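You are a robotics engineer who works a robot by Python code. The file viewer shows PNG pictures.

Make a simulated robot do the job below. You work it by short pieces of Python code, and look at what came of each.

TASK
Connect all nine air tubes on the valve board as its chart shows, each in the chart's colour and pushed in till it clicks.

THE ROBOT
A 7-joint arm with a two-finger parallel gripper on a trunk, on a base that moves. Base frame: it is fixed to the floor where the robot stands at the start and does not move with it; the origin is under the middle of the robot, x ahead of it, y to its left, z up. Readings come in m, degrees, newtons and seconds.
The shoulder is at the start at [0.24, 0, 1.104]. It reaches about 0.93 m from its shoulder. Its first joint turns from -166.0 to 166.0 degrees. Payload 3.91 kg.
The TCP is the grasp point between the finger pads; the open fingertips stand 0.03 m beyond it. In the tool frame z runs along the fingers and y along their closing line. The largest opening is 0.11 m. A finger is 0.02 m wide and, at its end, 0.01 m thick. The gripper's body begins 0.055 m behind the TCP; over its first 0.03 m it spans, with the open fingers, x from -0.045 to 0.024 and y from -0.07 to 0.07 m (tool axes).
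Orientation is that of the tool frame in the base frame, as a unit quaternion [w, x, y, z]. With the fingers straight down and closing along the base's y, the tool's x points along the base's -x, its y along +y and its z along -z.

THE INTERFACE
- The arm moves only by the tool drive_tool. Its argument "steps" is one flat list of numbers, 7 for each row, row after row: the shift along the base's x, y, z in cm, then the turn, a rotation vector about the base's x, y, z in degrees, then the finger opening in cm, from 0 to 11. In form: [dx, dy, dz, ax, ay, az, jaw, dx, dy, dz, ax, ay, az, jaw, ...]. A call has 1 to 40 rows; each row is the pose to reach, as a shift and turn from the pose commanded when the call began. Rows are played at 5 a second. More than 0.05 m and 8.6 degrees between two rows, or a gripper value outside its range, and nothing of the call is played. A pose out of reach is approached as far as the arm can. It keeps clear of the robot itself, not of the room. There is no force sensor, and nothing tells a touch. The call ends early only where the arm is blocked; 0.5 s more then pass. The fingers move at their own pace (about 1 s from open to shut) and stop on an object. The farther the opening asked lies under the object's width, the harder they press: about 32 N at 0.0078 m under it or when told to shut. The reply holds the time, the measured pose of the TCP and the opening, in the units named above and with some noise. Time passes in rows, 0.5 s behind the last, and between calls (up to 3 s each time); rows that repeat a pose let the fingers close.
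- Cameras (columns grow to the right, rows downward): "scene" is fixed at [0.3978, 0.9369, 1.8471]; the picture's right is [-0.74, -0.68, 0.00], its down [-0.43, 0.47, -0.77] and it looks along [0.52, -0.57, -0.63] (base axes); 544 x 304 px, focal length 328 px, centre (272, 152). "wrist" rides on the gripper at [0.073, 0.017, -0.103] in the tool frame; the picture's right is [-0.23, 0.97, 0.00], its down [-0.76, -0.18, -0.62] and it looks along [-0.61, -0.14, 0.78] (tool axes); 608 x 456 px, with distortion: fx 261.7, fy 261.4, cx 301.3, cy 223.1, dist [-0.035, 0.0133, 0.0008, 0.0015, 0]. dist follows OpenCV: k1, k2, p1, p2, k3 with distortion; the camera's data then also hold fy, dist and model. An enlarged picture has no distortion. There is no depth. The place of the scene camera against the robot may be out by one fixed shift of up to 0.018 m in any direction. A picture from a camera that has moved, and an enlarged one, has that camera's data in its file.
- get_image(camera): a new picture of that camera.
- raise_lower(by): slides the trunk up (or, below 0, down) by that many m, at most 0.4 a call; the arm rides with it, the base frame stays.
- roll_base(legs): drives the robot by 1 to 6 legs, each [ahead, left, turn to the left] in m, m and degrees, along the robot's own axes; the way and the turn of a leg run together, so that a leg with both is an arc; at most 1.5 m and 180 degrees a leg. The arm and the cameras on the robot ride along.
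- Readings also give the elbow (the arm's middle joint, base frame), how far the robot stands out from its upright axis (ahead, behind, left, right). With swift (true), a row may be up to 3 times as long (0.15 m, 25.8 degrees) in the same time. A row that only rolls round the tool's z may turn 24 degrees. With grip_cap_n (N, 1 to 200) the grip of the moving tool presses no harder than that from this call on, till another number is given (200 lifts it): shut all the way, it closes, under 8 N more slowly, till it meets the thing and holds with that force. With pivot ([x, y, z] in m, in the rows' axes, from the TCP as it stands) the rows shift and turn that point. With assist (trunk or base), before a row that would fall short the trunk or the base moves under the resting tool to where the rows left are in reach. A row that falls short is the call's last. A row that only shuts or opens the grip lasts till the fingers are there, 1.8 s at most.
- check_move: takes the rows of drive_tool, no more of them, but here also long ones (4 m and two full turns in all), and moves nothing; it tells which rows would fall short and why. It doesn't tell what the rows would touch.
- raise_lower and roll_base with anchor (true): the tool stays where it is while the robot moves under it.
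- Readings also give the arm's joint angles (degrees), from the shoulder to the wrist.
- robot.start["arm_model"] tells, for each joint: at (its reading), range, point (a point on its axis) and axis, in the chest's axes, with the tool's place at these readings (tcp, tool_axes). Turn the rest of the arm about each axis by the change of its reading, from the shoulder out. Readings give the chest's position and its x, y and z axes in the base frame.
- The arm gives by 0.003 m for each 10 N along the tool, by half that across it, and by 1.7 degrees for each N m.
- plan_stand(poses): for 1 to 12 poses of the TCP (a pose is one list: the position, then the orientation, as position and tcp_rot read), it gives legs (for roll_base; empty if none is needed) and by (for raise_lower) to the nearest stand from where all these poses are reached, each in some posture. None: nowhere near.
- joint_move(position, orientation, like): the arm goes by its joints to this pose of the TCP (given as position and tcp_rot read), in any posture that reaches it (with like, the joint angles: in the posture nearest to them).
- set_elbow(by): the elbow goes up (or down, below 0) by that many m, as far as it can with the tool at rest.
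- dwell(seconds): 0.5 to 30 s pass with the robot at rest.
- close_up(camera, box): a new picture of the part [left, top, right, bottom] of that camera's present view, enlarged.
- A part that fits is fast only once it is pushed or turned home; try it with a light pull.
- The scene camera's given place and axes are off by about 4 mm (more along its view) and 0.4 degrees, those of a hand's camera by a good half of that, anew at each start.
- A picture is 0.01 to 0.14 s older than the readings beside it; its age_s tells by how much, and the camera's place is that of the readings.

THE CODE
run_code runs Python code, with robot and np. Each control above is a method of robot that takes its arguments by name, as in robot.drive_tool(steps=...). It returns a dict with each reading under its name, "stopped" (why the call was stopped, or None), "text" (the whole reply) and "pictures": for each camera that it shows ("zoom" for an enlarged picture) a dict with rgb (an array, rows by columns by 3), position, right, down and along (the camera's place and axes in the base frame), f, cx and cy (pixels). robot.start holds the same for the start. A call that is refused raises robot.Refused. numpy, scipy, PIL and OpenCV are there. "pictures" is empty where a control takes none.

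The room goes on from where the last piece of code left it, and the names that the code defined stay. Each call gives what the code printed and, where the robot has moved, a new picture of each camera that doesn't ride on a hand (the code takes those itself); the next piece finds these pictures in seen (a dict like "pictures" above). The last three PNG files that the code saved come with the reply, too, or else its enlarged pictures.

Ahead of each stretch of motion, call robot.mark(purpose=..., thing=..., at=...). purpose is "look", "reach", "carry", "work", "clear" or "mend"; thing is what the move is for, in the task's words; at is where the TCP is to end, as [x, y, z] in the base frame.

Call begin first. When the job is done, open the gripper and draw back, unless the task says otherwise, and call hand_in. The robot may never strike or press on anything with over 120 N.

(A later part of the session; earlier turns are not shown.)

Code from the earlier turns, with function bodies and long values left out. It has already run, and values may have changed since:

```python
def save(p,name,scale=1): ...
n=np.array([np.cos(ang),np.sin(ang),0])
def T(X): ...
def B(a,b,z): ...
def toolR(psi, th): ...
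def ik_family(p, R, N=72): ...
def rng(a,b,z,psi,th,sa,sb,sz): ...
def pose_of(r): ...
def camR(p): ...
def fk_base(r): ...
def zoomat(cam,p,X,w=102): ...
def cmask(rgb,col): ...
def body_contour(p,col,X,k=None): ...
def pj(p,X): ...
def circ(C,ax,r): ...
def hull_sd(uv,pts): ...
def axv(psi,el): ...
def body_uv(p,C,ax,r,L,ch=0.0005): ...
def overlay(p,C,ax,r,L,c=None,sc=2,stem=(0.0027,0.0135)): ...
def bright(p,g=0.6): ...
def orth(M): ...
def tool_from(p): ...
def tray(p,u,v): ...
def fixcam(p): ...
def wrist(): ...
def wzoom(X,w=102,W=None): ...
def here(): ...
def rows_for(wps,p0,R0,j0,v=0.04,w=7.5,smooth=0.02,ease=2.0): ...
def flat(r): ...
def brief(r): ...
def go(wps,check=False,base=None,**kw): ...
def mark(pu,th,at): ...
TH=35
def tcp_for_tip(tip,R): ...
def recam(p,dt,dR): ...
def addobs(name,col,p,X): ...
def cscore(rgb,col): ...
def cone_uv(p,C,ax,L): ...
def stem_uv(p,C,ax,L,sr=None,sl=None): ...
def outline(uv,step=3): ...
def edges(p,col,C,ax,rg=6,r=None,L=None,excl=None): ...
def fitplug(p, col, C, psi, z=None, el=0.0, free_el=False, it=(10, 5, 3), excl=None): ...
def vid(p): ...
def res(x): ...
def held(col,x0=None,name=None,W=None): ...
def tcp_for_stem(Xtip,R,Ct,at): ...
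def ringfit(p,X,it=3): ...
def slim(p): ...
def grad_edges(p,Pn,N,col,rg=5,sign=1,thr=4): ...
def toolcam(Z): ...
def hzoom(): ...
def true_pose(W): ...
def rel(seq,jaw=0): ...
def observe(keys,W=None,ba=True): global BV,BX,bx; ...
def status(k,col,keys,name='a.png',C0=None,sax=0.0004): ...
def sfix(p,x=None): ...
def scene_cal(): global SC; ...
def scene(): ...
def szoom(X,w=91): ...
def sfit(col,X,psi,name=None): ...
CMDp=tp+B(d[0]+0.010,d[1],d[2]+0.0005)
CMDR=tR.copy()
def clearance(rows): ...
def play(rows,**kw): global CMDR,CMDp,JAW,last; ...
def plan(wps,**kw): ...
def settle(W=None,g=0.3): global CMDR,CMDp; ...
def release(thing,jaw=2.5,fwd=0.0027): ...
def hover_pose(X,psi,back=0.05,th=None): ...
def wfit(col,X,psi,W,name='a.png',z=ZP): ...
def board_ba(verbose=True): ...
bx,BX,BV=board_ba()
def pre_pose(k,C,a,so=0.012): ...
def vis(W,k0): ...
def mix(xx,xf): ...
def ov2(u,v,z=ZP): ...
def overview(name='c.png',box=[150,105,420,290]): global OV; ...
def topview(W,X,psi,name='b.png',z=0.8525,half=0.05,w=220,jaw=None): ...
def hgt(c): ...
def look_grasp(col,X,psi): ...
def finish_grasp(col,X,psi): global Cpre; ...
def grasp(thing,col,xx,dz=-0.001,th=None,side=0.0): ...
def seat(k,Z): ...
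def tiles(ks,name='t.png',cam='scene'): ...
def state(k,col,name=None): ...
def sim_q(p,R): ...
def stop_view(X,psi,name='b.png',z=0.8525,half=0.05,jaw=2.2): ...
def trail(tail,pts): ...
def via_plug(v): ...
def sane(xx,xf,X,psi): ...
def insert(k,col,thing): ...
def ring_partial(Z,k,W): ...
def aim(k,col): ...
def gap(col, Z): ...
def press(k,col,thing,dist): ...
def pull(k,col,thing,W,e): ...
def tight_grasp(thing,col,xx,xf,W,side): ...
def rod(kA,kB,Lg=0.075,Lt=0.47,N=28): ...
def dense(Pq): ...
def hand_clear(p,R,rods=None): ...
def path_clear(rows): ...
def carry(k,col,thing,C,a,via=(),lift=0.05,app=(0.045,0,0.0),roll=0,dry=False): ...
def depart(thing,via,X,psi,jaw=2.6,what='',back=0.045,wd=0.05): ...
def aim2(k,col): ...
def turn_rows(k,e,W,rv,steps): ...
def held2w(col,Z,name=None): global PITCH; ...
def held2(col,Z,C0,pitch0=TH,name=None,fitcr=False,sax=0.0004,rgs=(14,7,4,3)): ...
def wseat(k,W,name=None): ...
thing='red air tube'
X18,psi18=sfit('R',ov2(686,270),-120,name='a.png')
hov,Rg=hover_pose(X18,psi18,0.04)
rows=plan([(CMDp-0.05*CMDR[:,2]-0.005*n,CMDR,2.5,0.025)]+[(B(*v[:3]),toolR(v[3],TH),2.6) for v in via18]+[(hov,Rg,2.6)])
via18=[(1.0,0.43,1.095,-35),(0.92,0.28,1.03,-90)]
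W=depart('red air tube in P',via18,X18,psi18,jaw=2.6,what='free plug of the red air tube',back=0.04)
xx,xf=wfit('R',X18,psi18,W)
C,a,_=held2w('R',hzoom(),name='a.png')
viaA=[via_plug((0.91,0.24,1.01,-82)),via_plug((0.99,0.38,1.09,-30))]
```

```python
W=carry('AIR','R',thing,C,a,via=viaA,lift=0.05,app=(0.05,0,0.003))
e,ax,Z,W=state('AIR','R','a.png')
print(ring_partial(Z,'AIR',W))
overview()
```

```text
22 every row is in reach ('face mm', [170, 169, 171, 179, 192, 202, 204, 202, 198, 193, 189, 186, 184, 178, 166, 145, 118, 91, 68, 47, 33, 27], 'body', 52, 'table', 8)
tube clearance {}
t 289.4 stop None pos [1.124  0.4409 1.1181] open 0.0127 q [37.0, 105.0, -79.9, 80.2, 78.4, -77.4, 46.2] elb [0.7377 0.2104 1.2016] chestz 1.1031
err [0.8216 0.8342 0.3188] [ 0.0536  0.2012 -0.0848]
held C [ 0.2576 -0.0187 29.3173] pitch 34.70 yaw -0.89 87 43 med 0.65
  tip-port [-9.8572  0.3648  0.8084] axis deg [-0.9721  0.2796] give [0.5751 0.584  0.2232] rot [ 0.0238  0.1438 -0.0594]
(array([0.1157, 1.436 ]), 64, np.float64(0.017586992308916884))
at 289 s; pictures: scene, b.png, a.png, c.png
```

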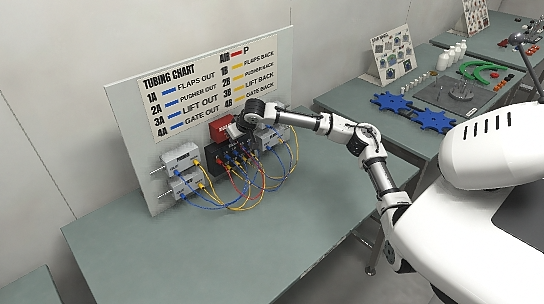

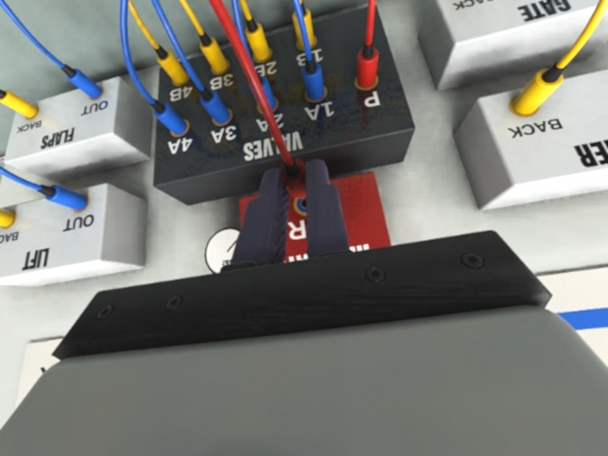

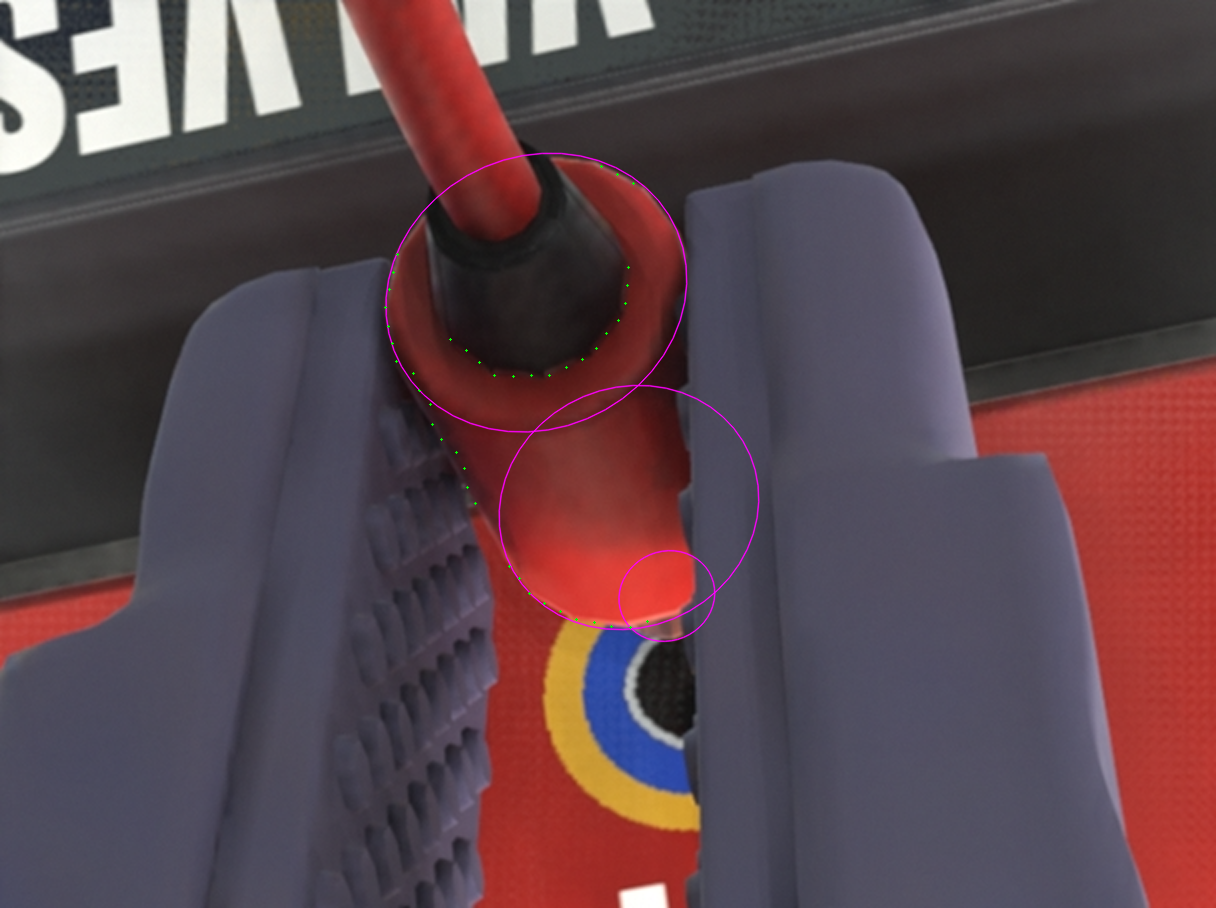

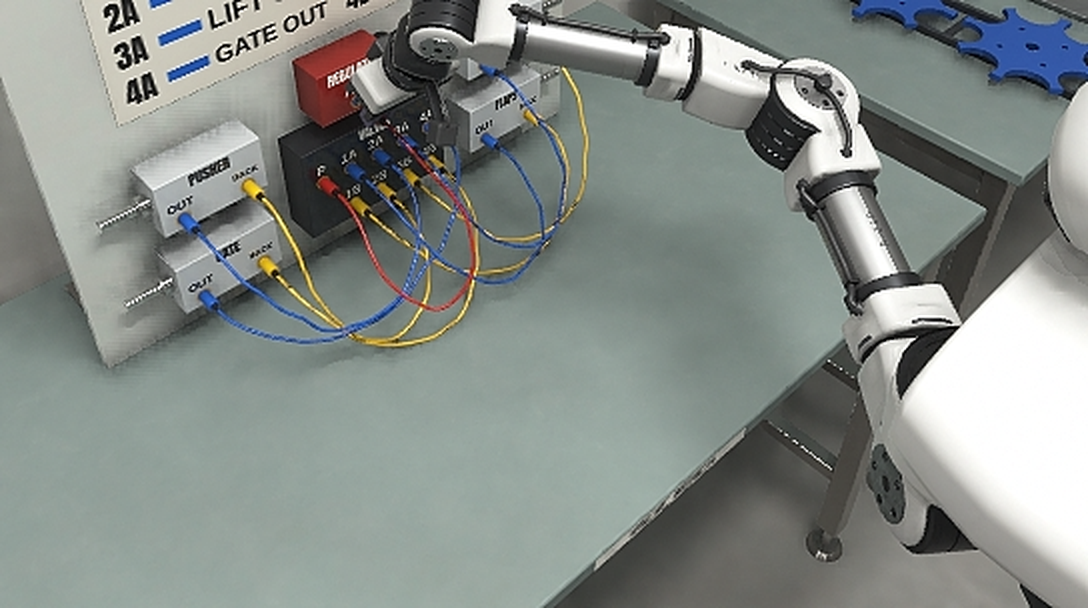

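```python
insert('AIR','R',thing)
overview()
```

```text
held C [ 0.2809 -0.0136 29.2709] pitch 34.70 yaw -0.93 87 44 med 0.53
  tip-port [-9.9032  0.3503  0.8358] axis deg [-1.0154  0.2854] give [0.5751 0.584  0.2232] rot [ 0.0238  0.1438 -0.0594]
ring (array([0.1171, 1.438 ]), 64, np.float64(0.01879330095522474))
  correction [ 9.9032 -0.2332  1.3022]
t 290.3 stop None pos [1.1314 0.4407 1.1204] open 0.0127 q [35.9, 104.9, -79.9, 78.0, 78.3, -77.4, 45.1] elb [0.7413 0.2175 1.2021] chestz 1.1031
held C [ 0.3724 -0.024  29.1329] pitch 34.85 yaw -1.05 92 42 med 0.58
  tip-port [-1.672   0.741   1.4702] axis deg [-1.135   0.2169] give [ 2.0232  1.2854 -0.498 ] rot [-0.0043  0.0607 -0.0631]
ring (array([1.0682, 0.2318]), 41, np.float64(0.017500302939892076))
  correction [ 1.672   0.3272 -0.5383]
t 291.2 stop None pos [1.1371 0.4397 1.1198] open 0.0127 q [35.0, 104.8, -80.1, 76.5, 78.1, -77.4, 44.3] elb [0.7459 0.2209 1.1996] chestz 1.1031
held C [ 0.2734 -0.0556 29.2424] pitch 34.41 yaw -1.08 96 44 med 0.62
  tip-port [3.5238 0.1065 0.8279] axis deg [-1.2374  0.5009] give [-0.0306  0.4556 -0.6541] rot [-0.0841  0.2136 -0.133 ]
t 292.2 stop None pos [1.1477 0.4403 1.1202] open 0.0127 q [32.8, 104.4, -80.2, 72.1, 78.6, -77.9, 41.7] elb [0.7518 0.2329 1.1996] chestz 1.1033
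held C [ 0.4328 -0.0207 29.0149] pitch 34.65 yaw -0.98 91 44 med 0.58
  tip-port [12.8117 -1.1182  1.1244] axis deg [-1.1015 -0.5212] give [-5.6494 -0.8376  0.2331] rot [-0.1796  1.0053 -0.0935]
held C [ 0.4306 -0.0208 29.0186] pitch 34.64 yaw -0.98 91 44 med 0.54
  gap (np.float64(-0.6999999999999941), np.float64(0.07880950133074079))
t 293.0 stop None pos [1.1479 0.4397 1.1181] open 0.0127 q [33.6, 104.3, -80.0, 73.8, 77.6, -77.2, 42.8] elb [0.7473 0.2287 1.1942] chestz 1.1027
held C [ 0.4285 -0.0205 29.041 ] pitch 34.68 yaw -1.03 89 44 med 0.54
  tip-port [13.5302 -1.6883  0.9383] axis deg [-1.1875  0.3289] give [ 2.6363 -1.43   -0.5702] rot [-0.0048  0.1139 -0.1363]
held C [ 0.4231 -0.0199 29.0445] pitch 34.70 yaw -1.01 89 44 med 0.55
  gap (np.float64(-0.07499999999999239), np.float64(0.1082080605823802))
OK AIR
at 293 s; pictures: scene, a.png, c.png
```

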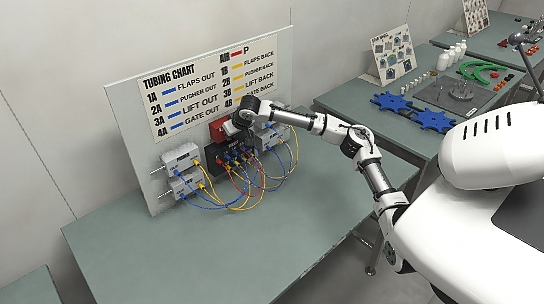

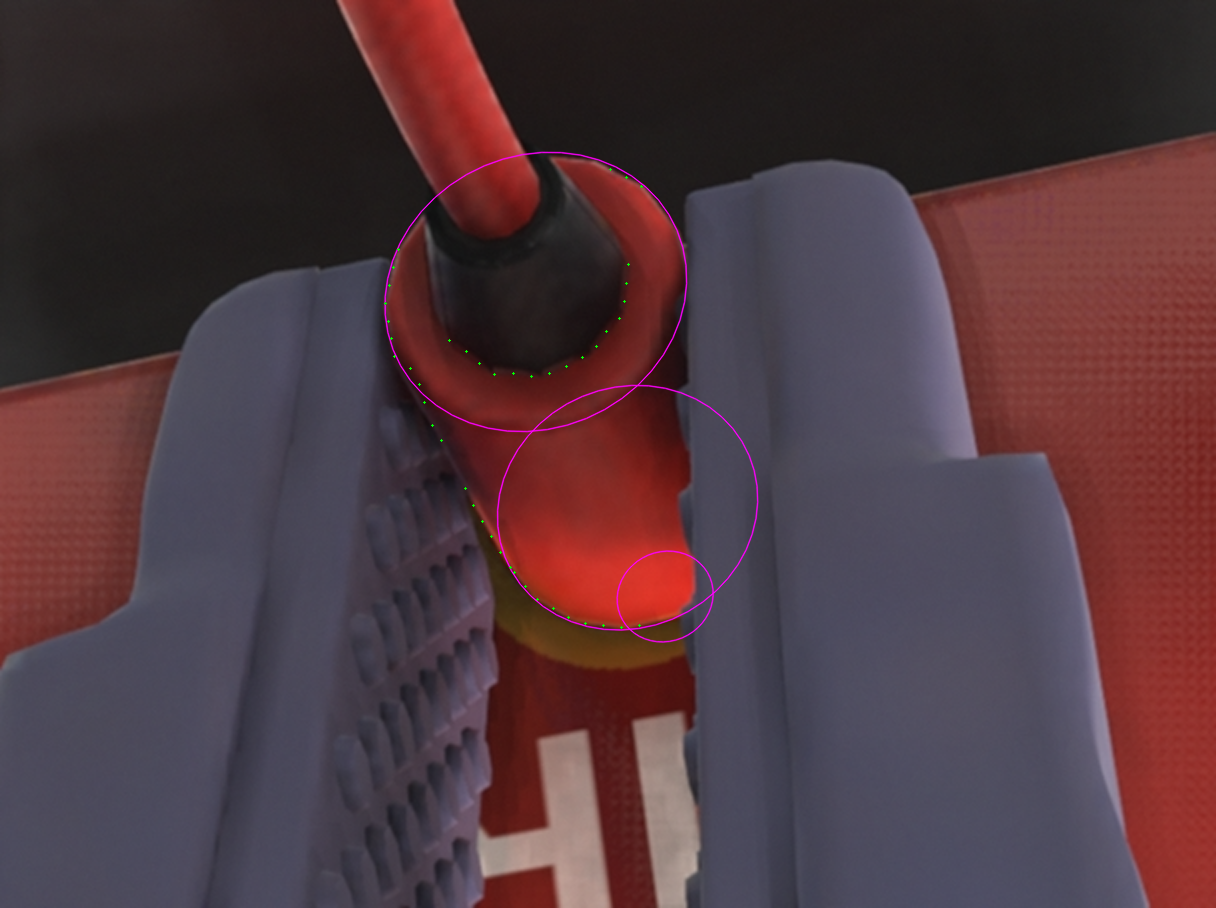

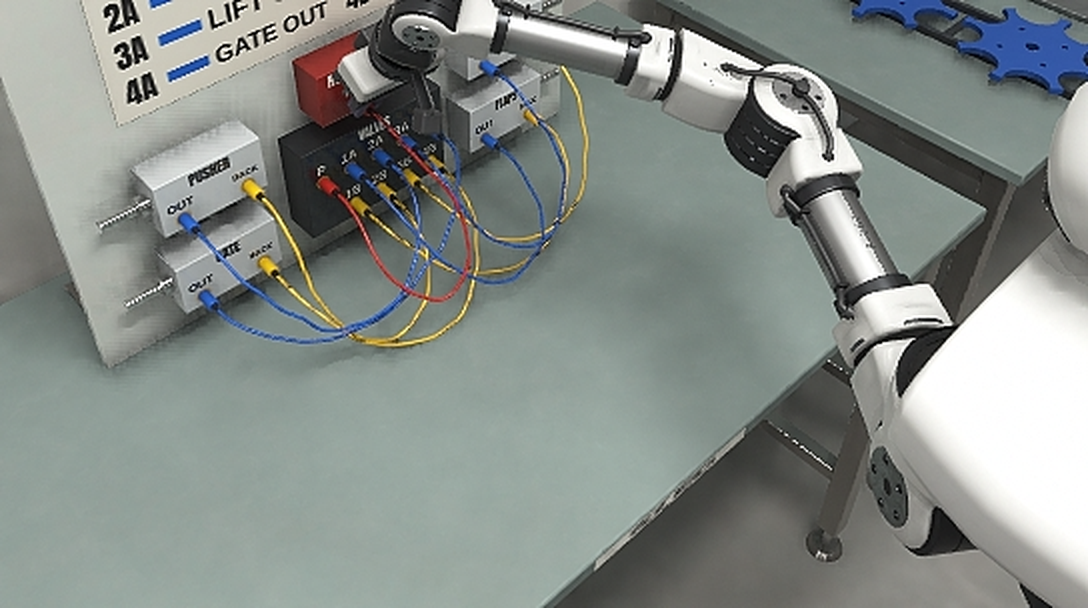

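```python
release('red air tube in AIR')
end=B(0.86,0.40,1.15)
rows=plan([(CMDp-0.05*CMDR[:,2]-0.005*n,CMDR,2.5,0.025),(B(1.02,0.43,1.175),CMDR,5),(end,CMDR,8)])
mark('clear','valve board with its nine air tubes',end)
play(rows);W=settle();save(W,'b.png',2)
overview()
print(list(BX.keys()))
```

```text
t 294.0 stop None pos [1.1478 0.4417 1.1189] open 0.0247 q [33.4, 104.3, -80.0, 73.5, 77.6, -77.2, 42.8] elb [0.7504 0.231  1.1964] chestz 1.1027
11 every row is in reach ('face mm', [7, 18, 37, 66, 104, 142, 179, 217, 254, 281, 291], 'body', 31, 'table', 243)
t 297.0 stop None pos [0.8604 0.3995 1.1488] open 0.0827 q [69.2, 106.1, -58.2, 130.0, 90.8, -88.0, 66.1] elb [0.5908 0.0829 1.2189] chestz 1.1051
err [1.228  0.0468 0.0361] [ 0.0978 -0.154   0.0406]
['P', '1A', '2A', '3A', '4A', '1B', '2B', '3B', '4B', 'AIR', 'PO', 'PB', 'GO', 'GB', 'LO', 'LB', 'FO', 'FB']
at 297 s; pictures: scene, b.png, c.png
```

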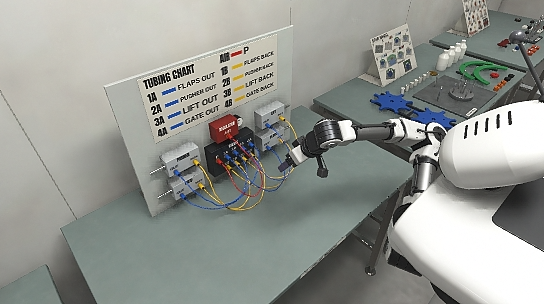

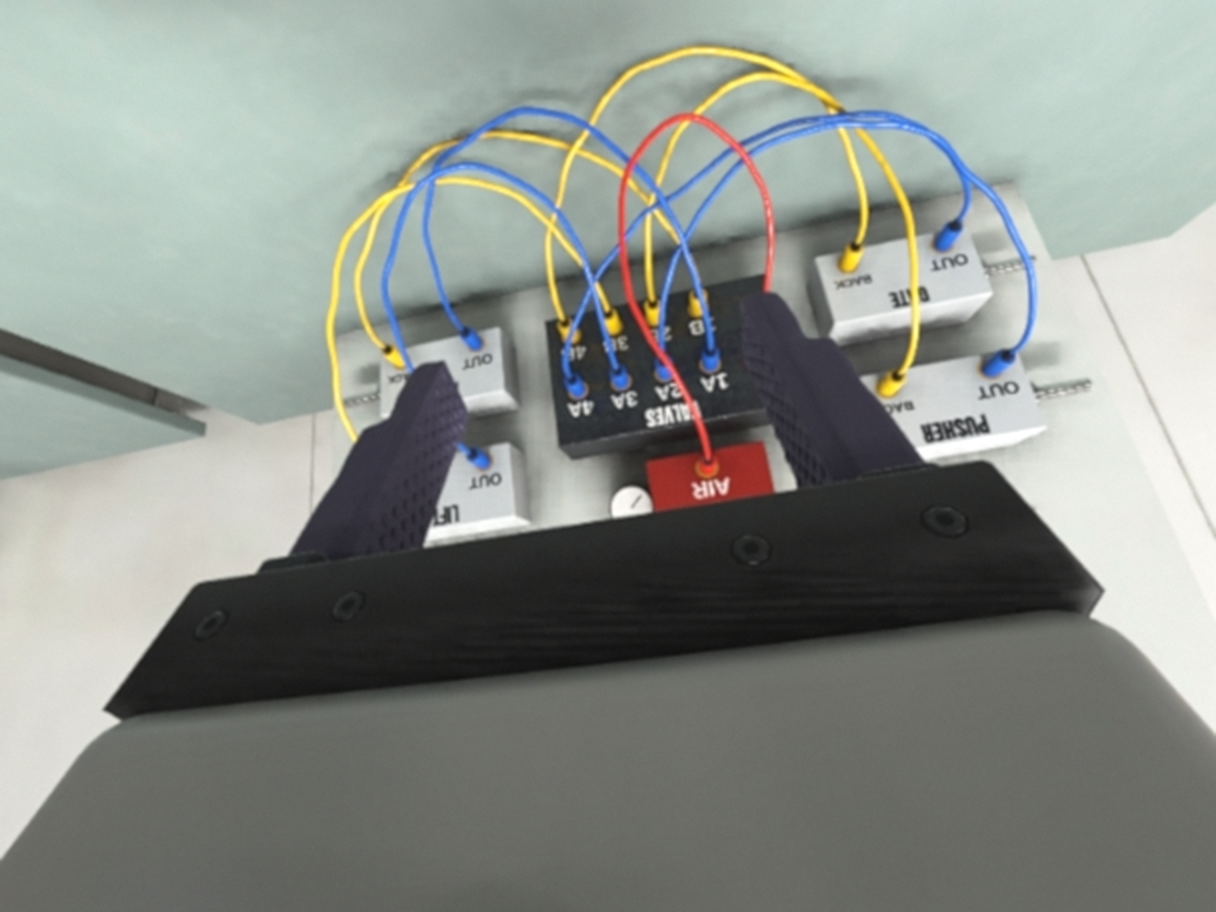

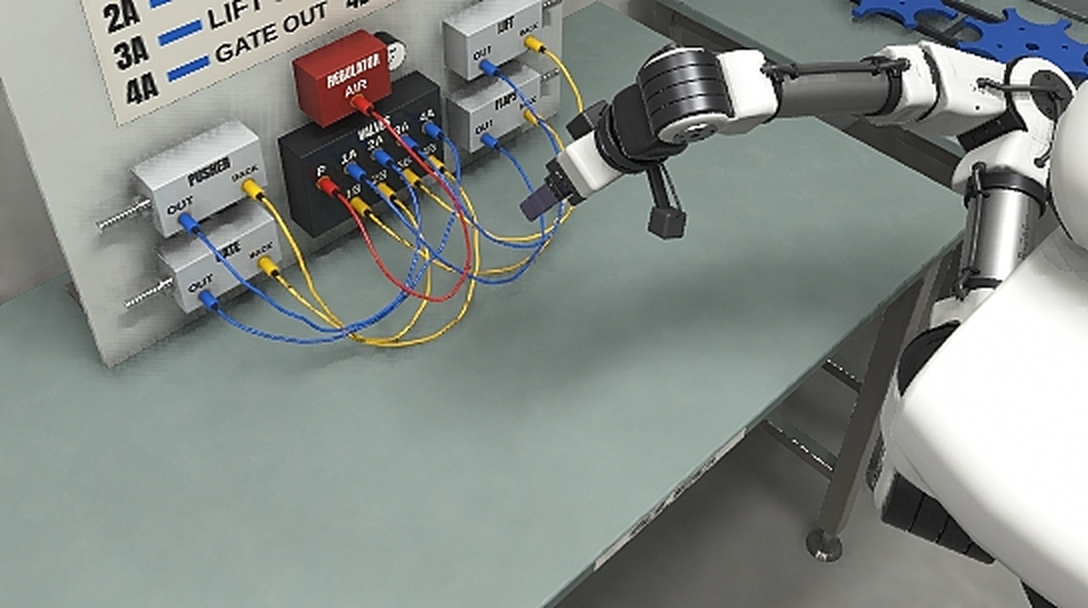

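```python
tiles(['P','AIR','1A','2A','3A','4A','1B','2B','3B','4B','PO','PB','GO','GB','LO','LB','FO','FB'],'t.png')
r=robot.close_up(camera='scene',box=[130,35,310,150]);save(r['pictures']['zoom'],'chart.png',2)
r=robot.close_up(camera='scene',box=[150,95,310,215]);save(r['pictures']['zoom'],'board.png',2)
```

```text
P (np.float64(0.37), 30, 13, 0.68)
AIR (np.float64(-0.0), 30, 13, 1.24)
1A (np.float64(0.26), 31, 12, 0.73)
2A (np.float64(0.03), 28, 13, 0.99)
3A (np.float64(-0.06), 28, 9, 0.77)
4A (np.float64(0.17), 29, 12, 0.43)
1B (np.float64(0.41), 30, 13, 0.58)
2B (np.float64(0.01), 29, 12, 1.37)
3B (np.float64(-0.06), 29, 12, 1.05)
4B (np.float64(-0.03), 28, 8, 0.9)
PO (np.float64(1.09), 33, 14, 0.47)
PB (np.float64(0.76), 32, 14, 0.6)
GO (np.float64(0.83), 33, 13, 0.16)
GB (np.float64(0.51), 33, 12, 1.16)
LO (np.float64(-0.15), 28, 10, 0.93)
LB (np.float64(-0.59), 27, 11, 0.89)
FO (np.float64(0.0), 28, 10, 0.55)
FB (np.float64(-0.22), 24, 10, 0.8)
at 297 s; pictures: t.png, chart.png, board.png
```

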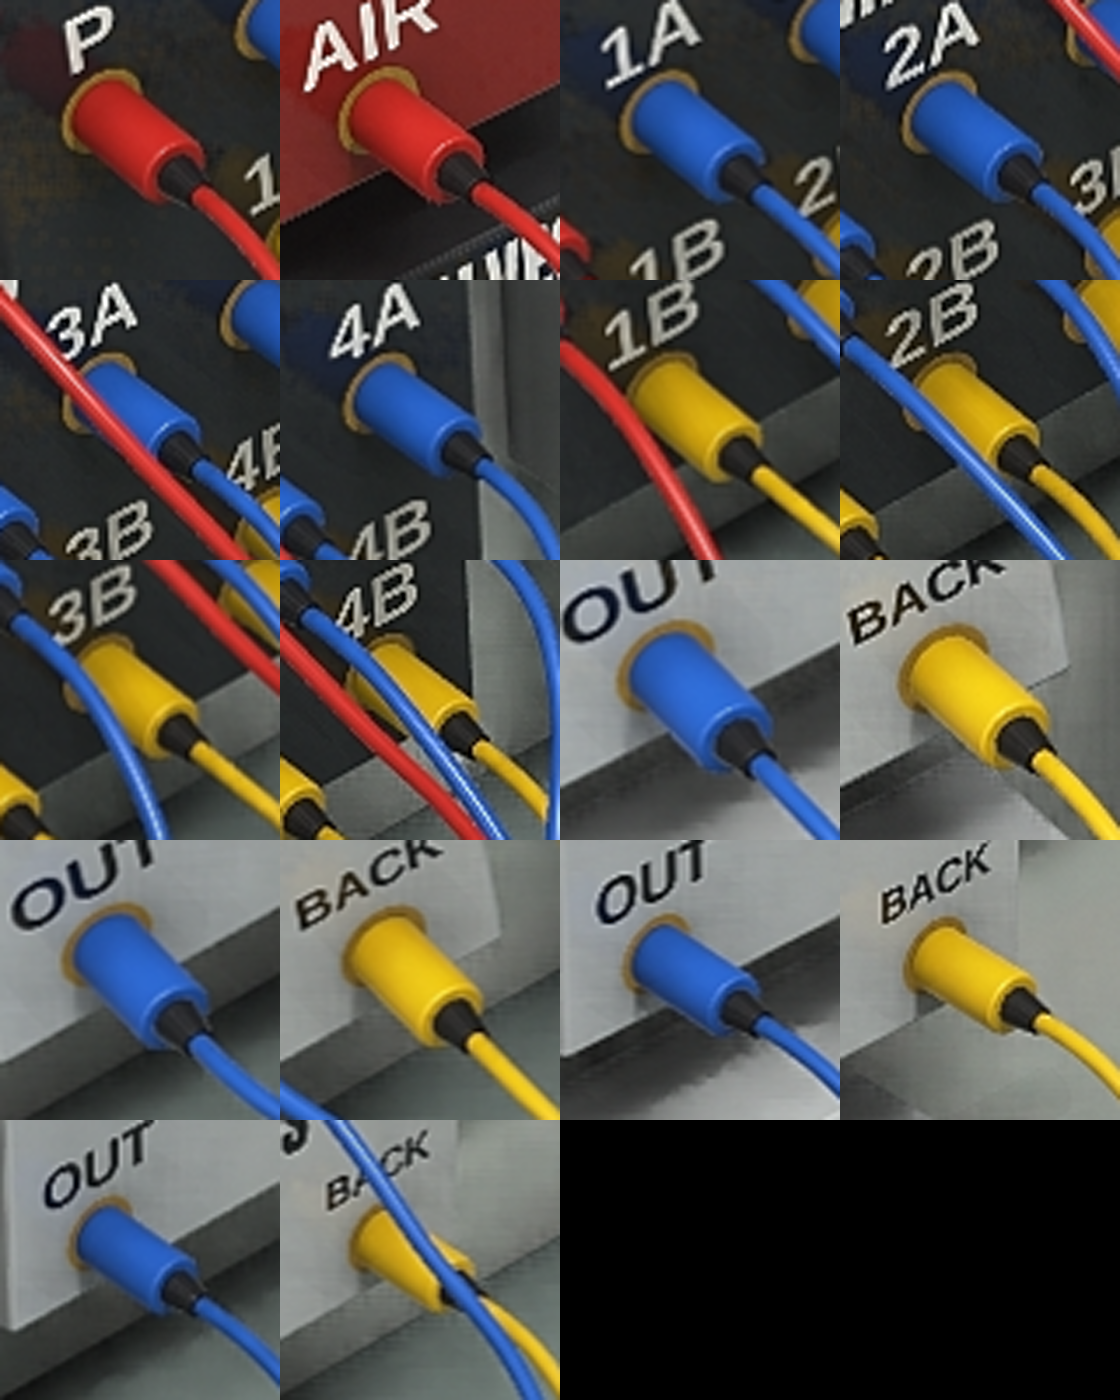

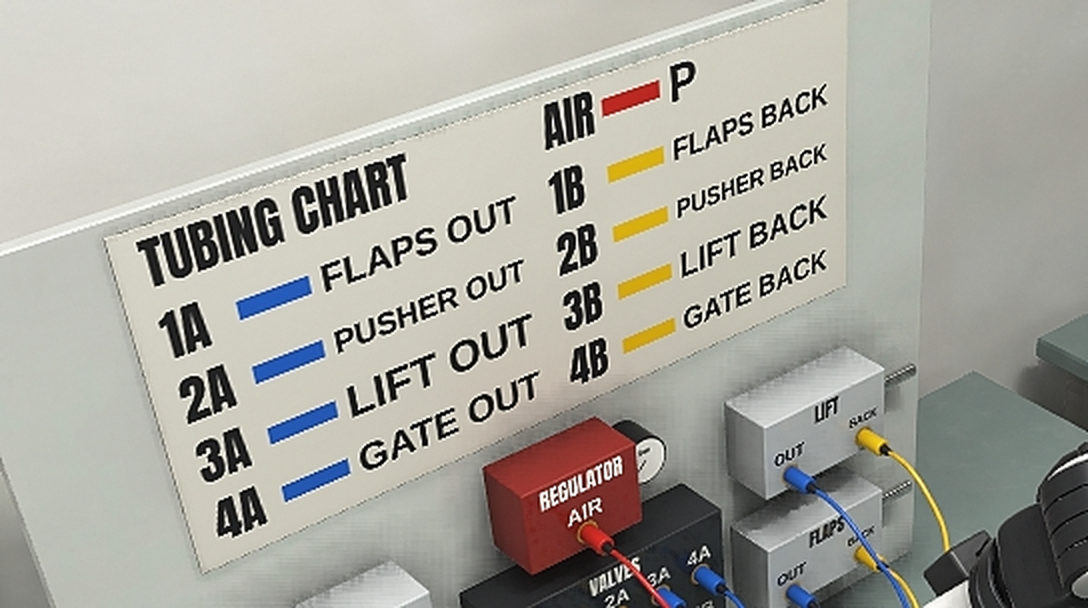

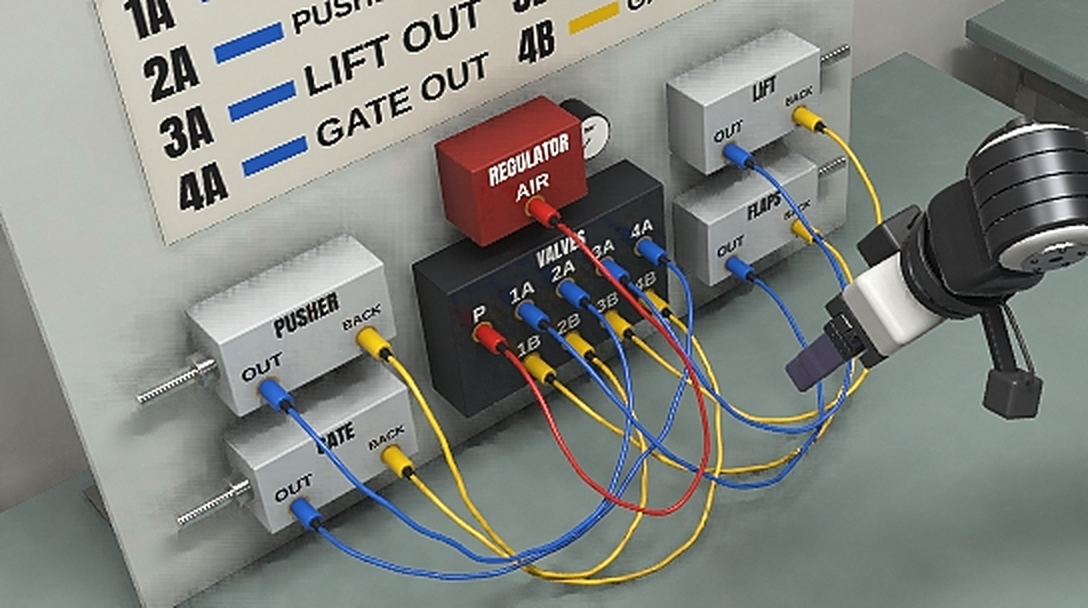

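Request:
hand_in()

```text
Handed in.
```

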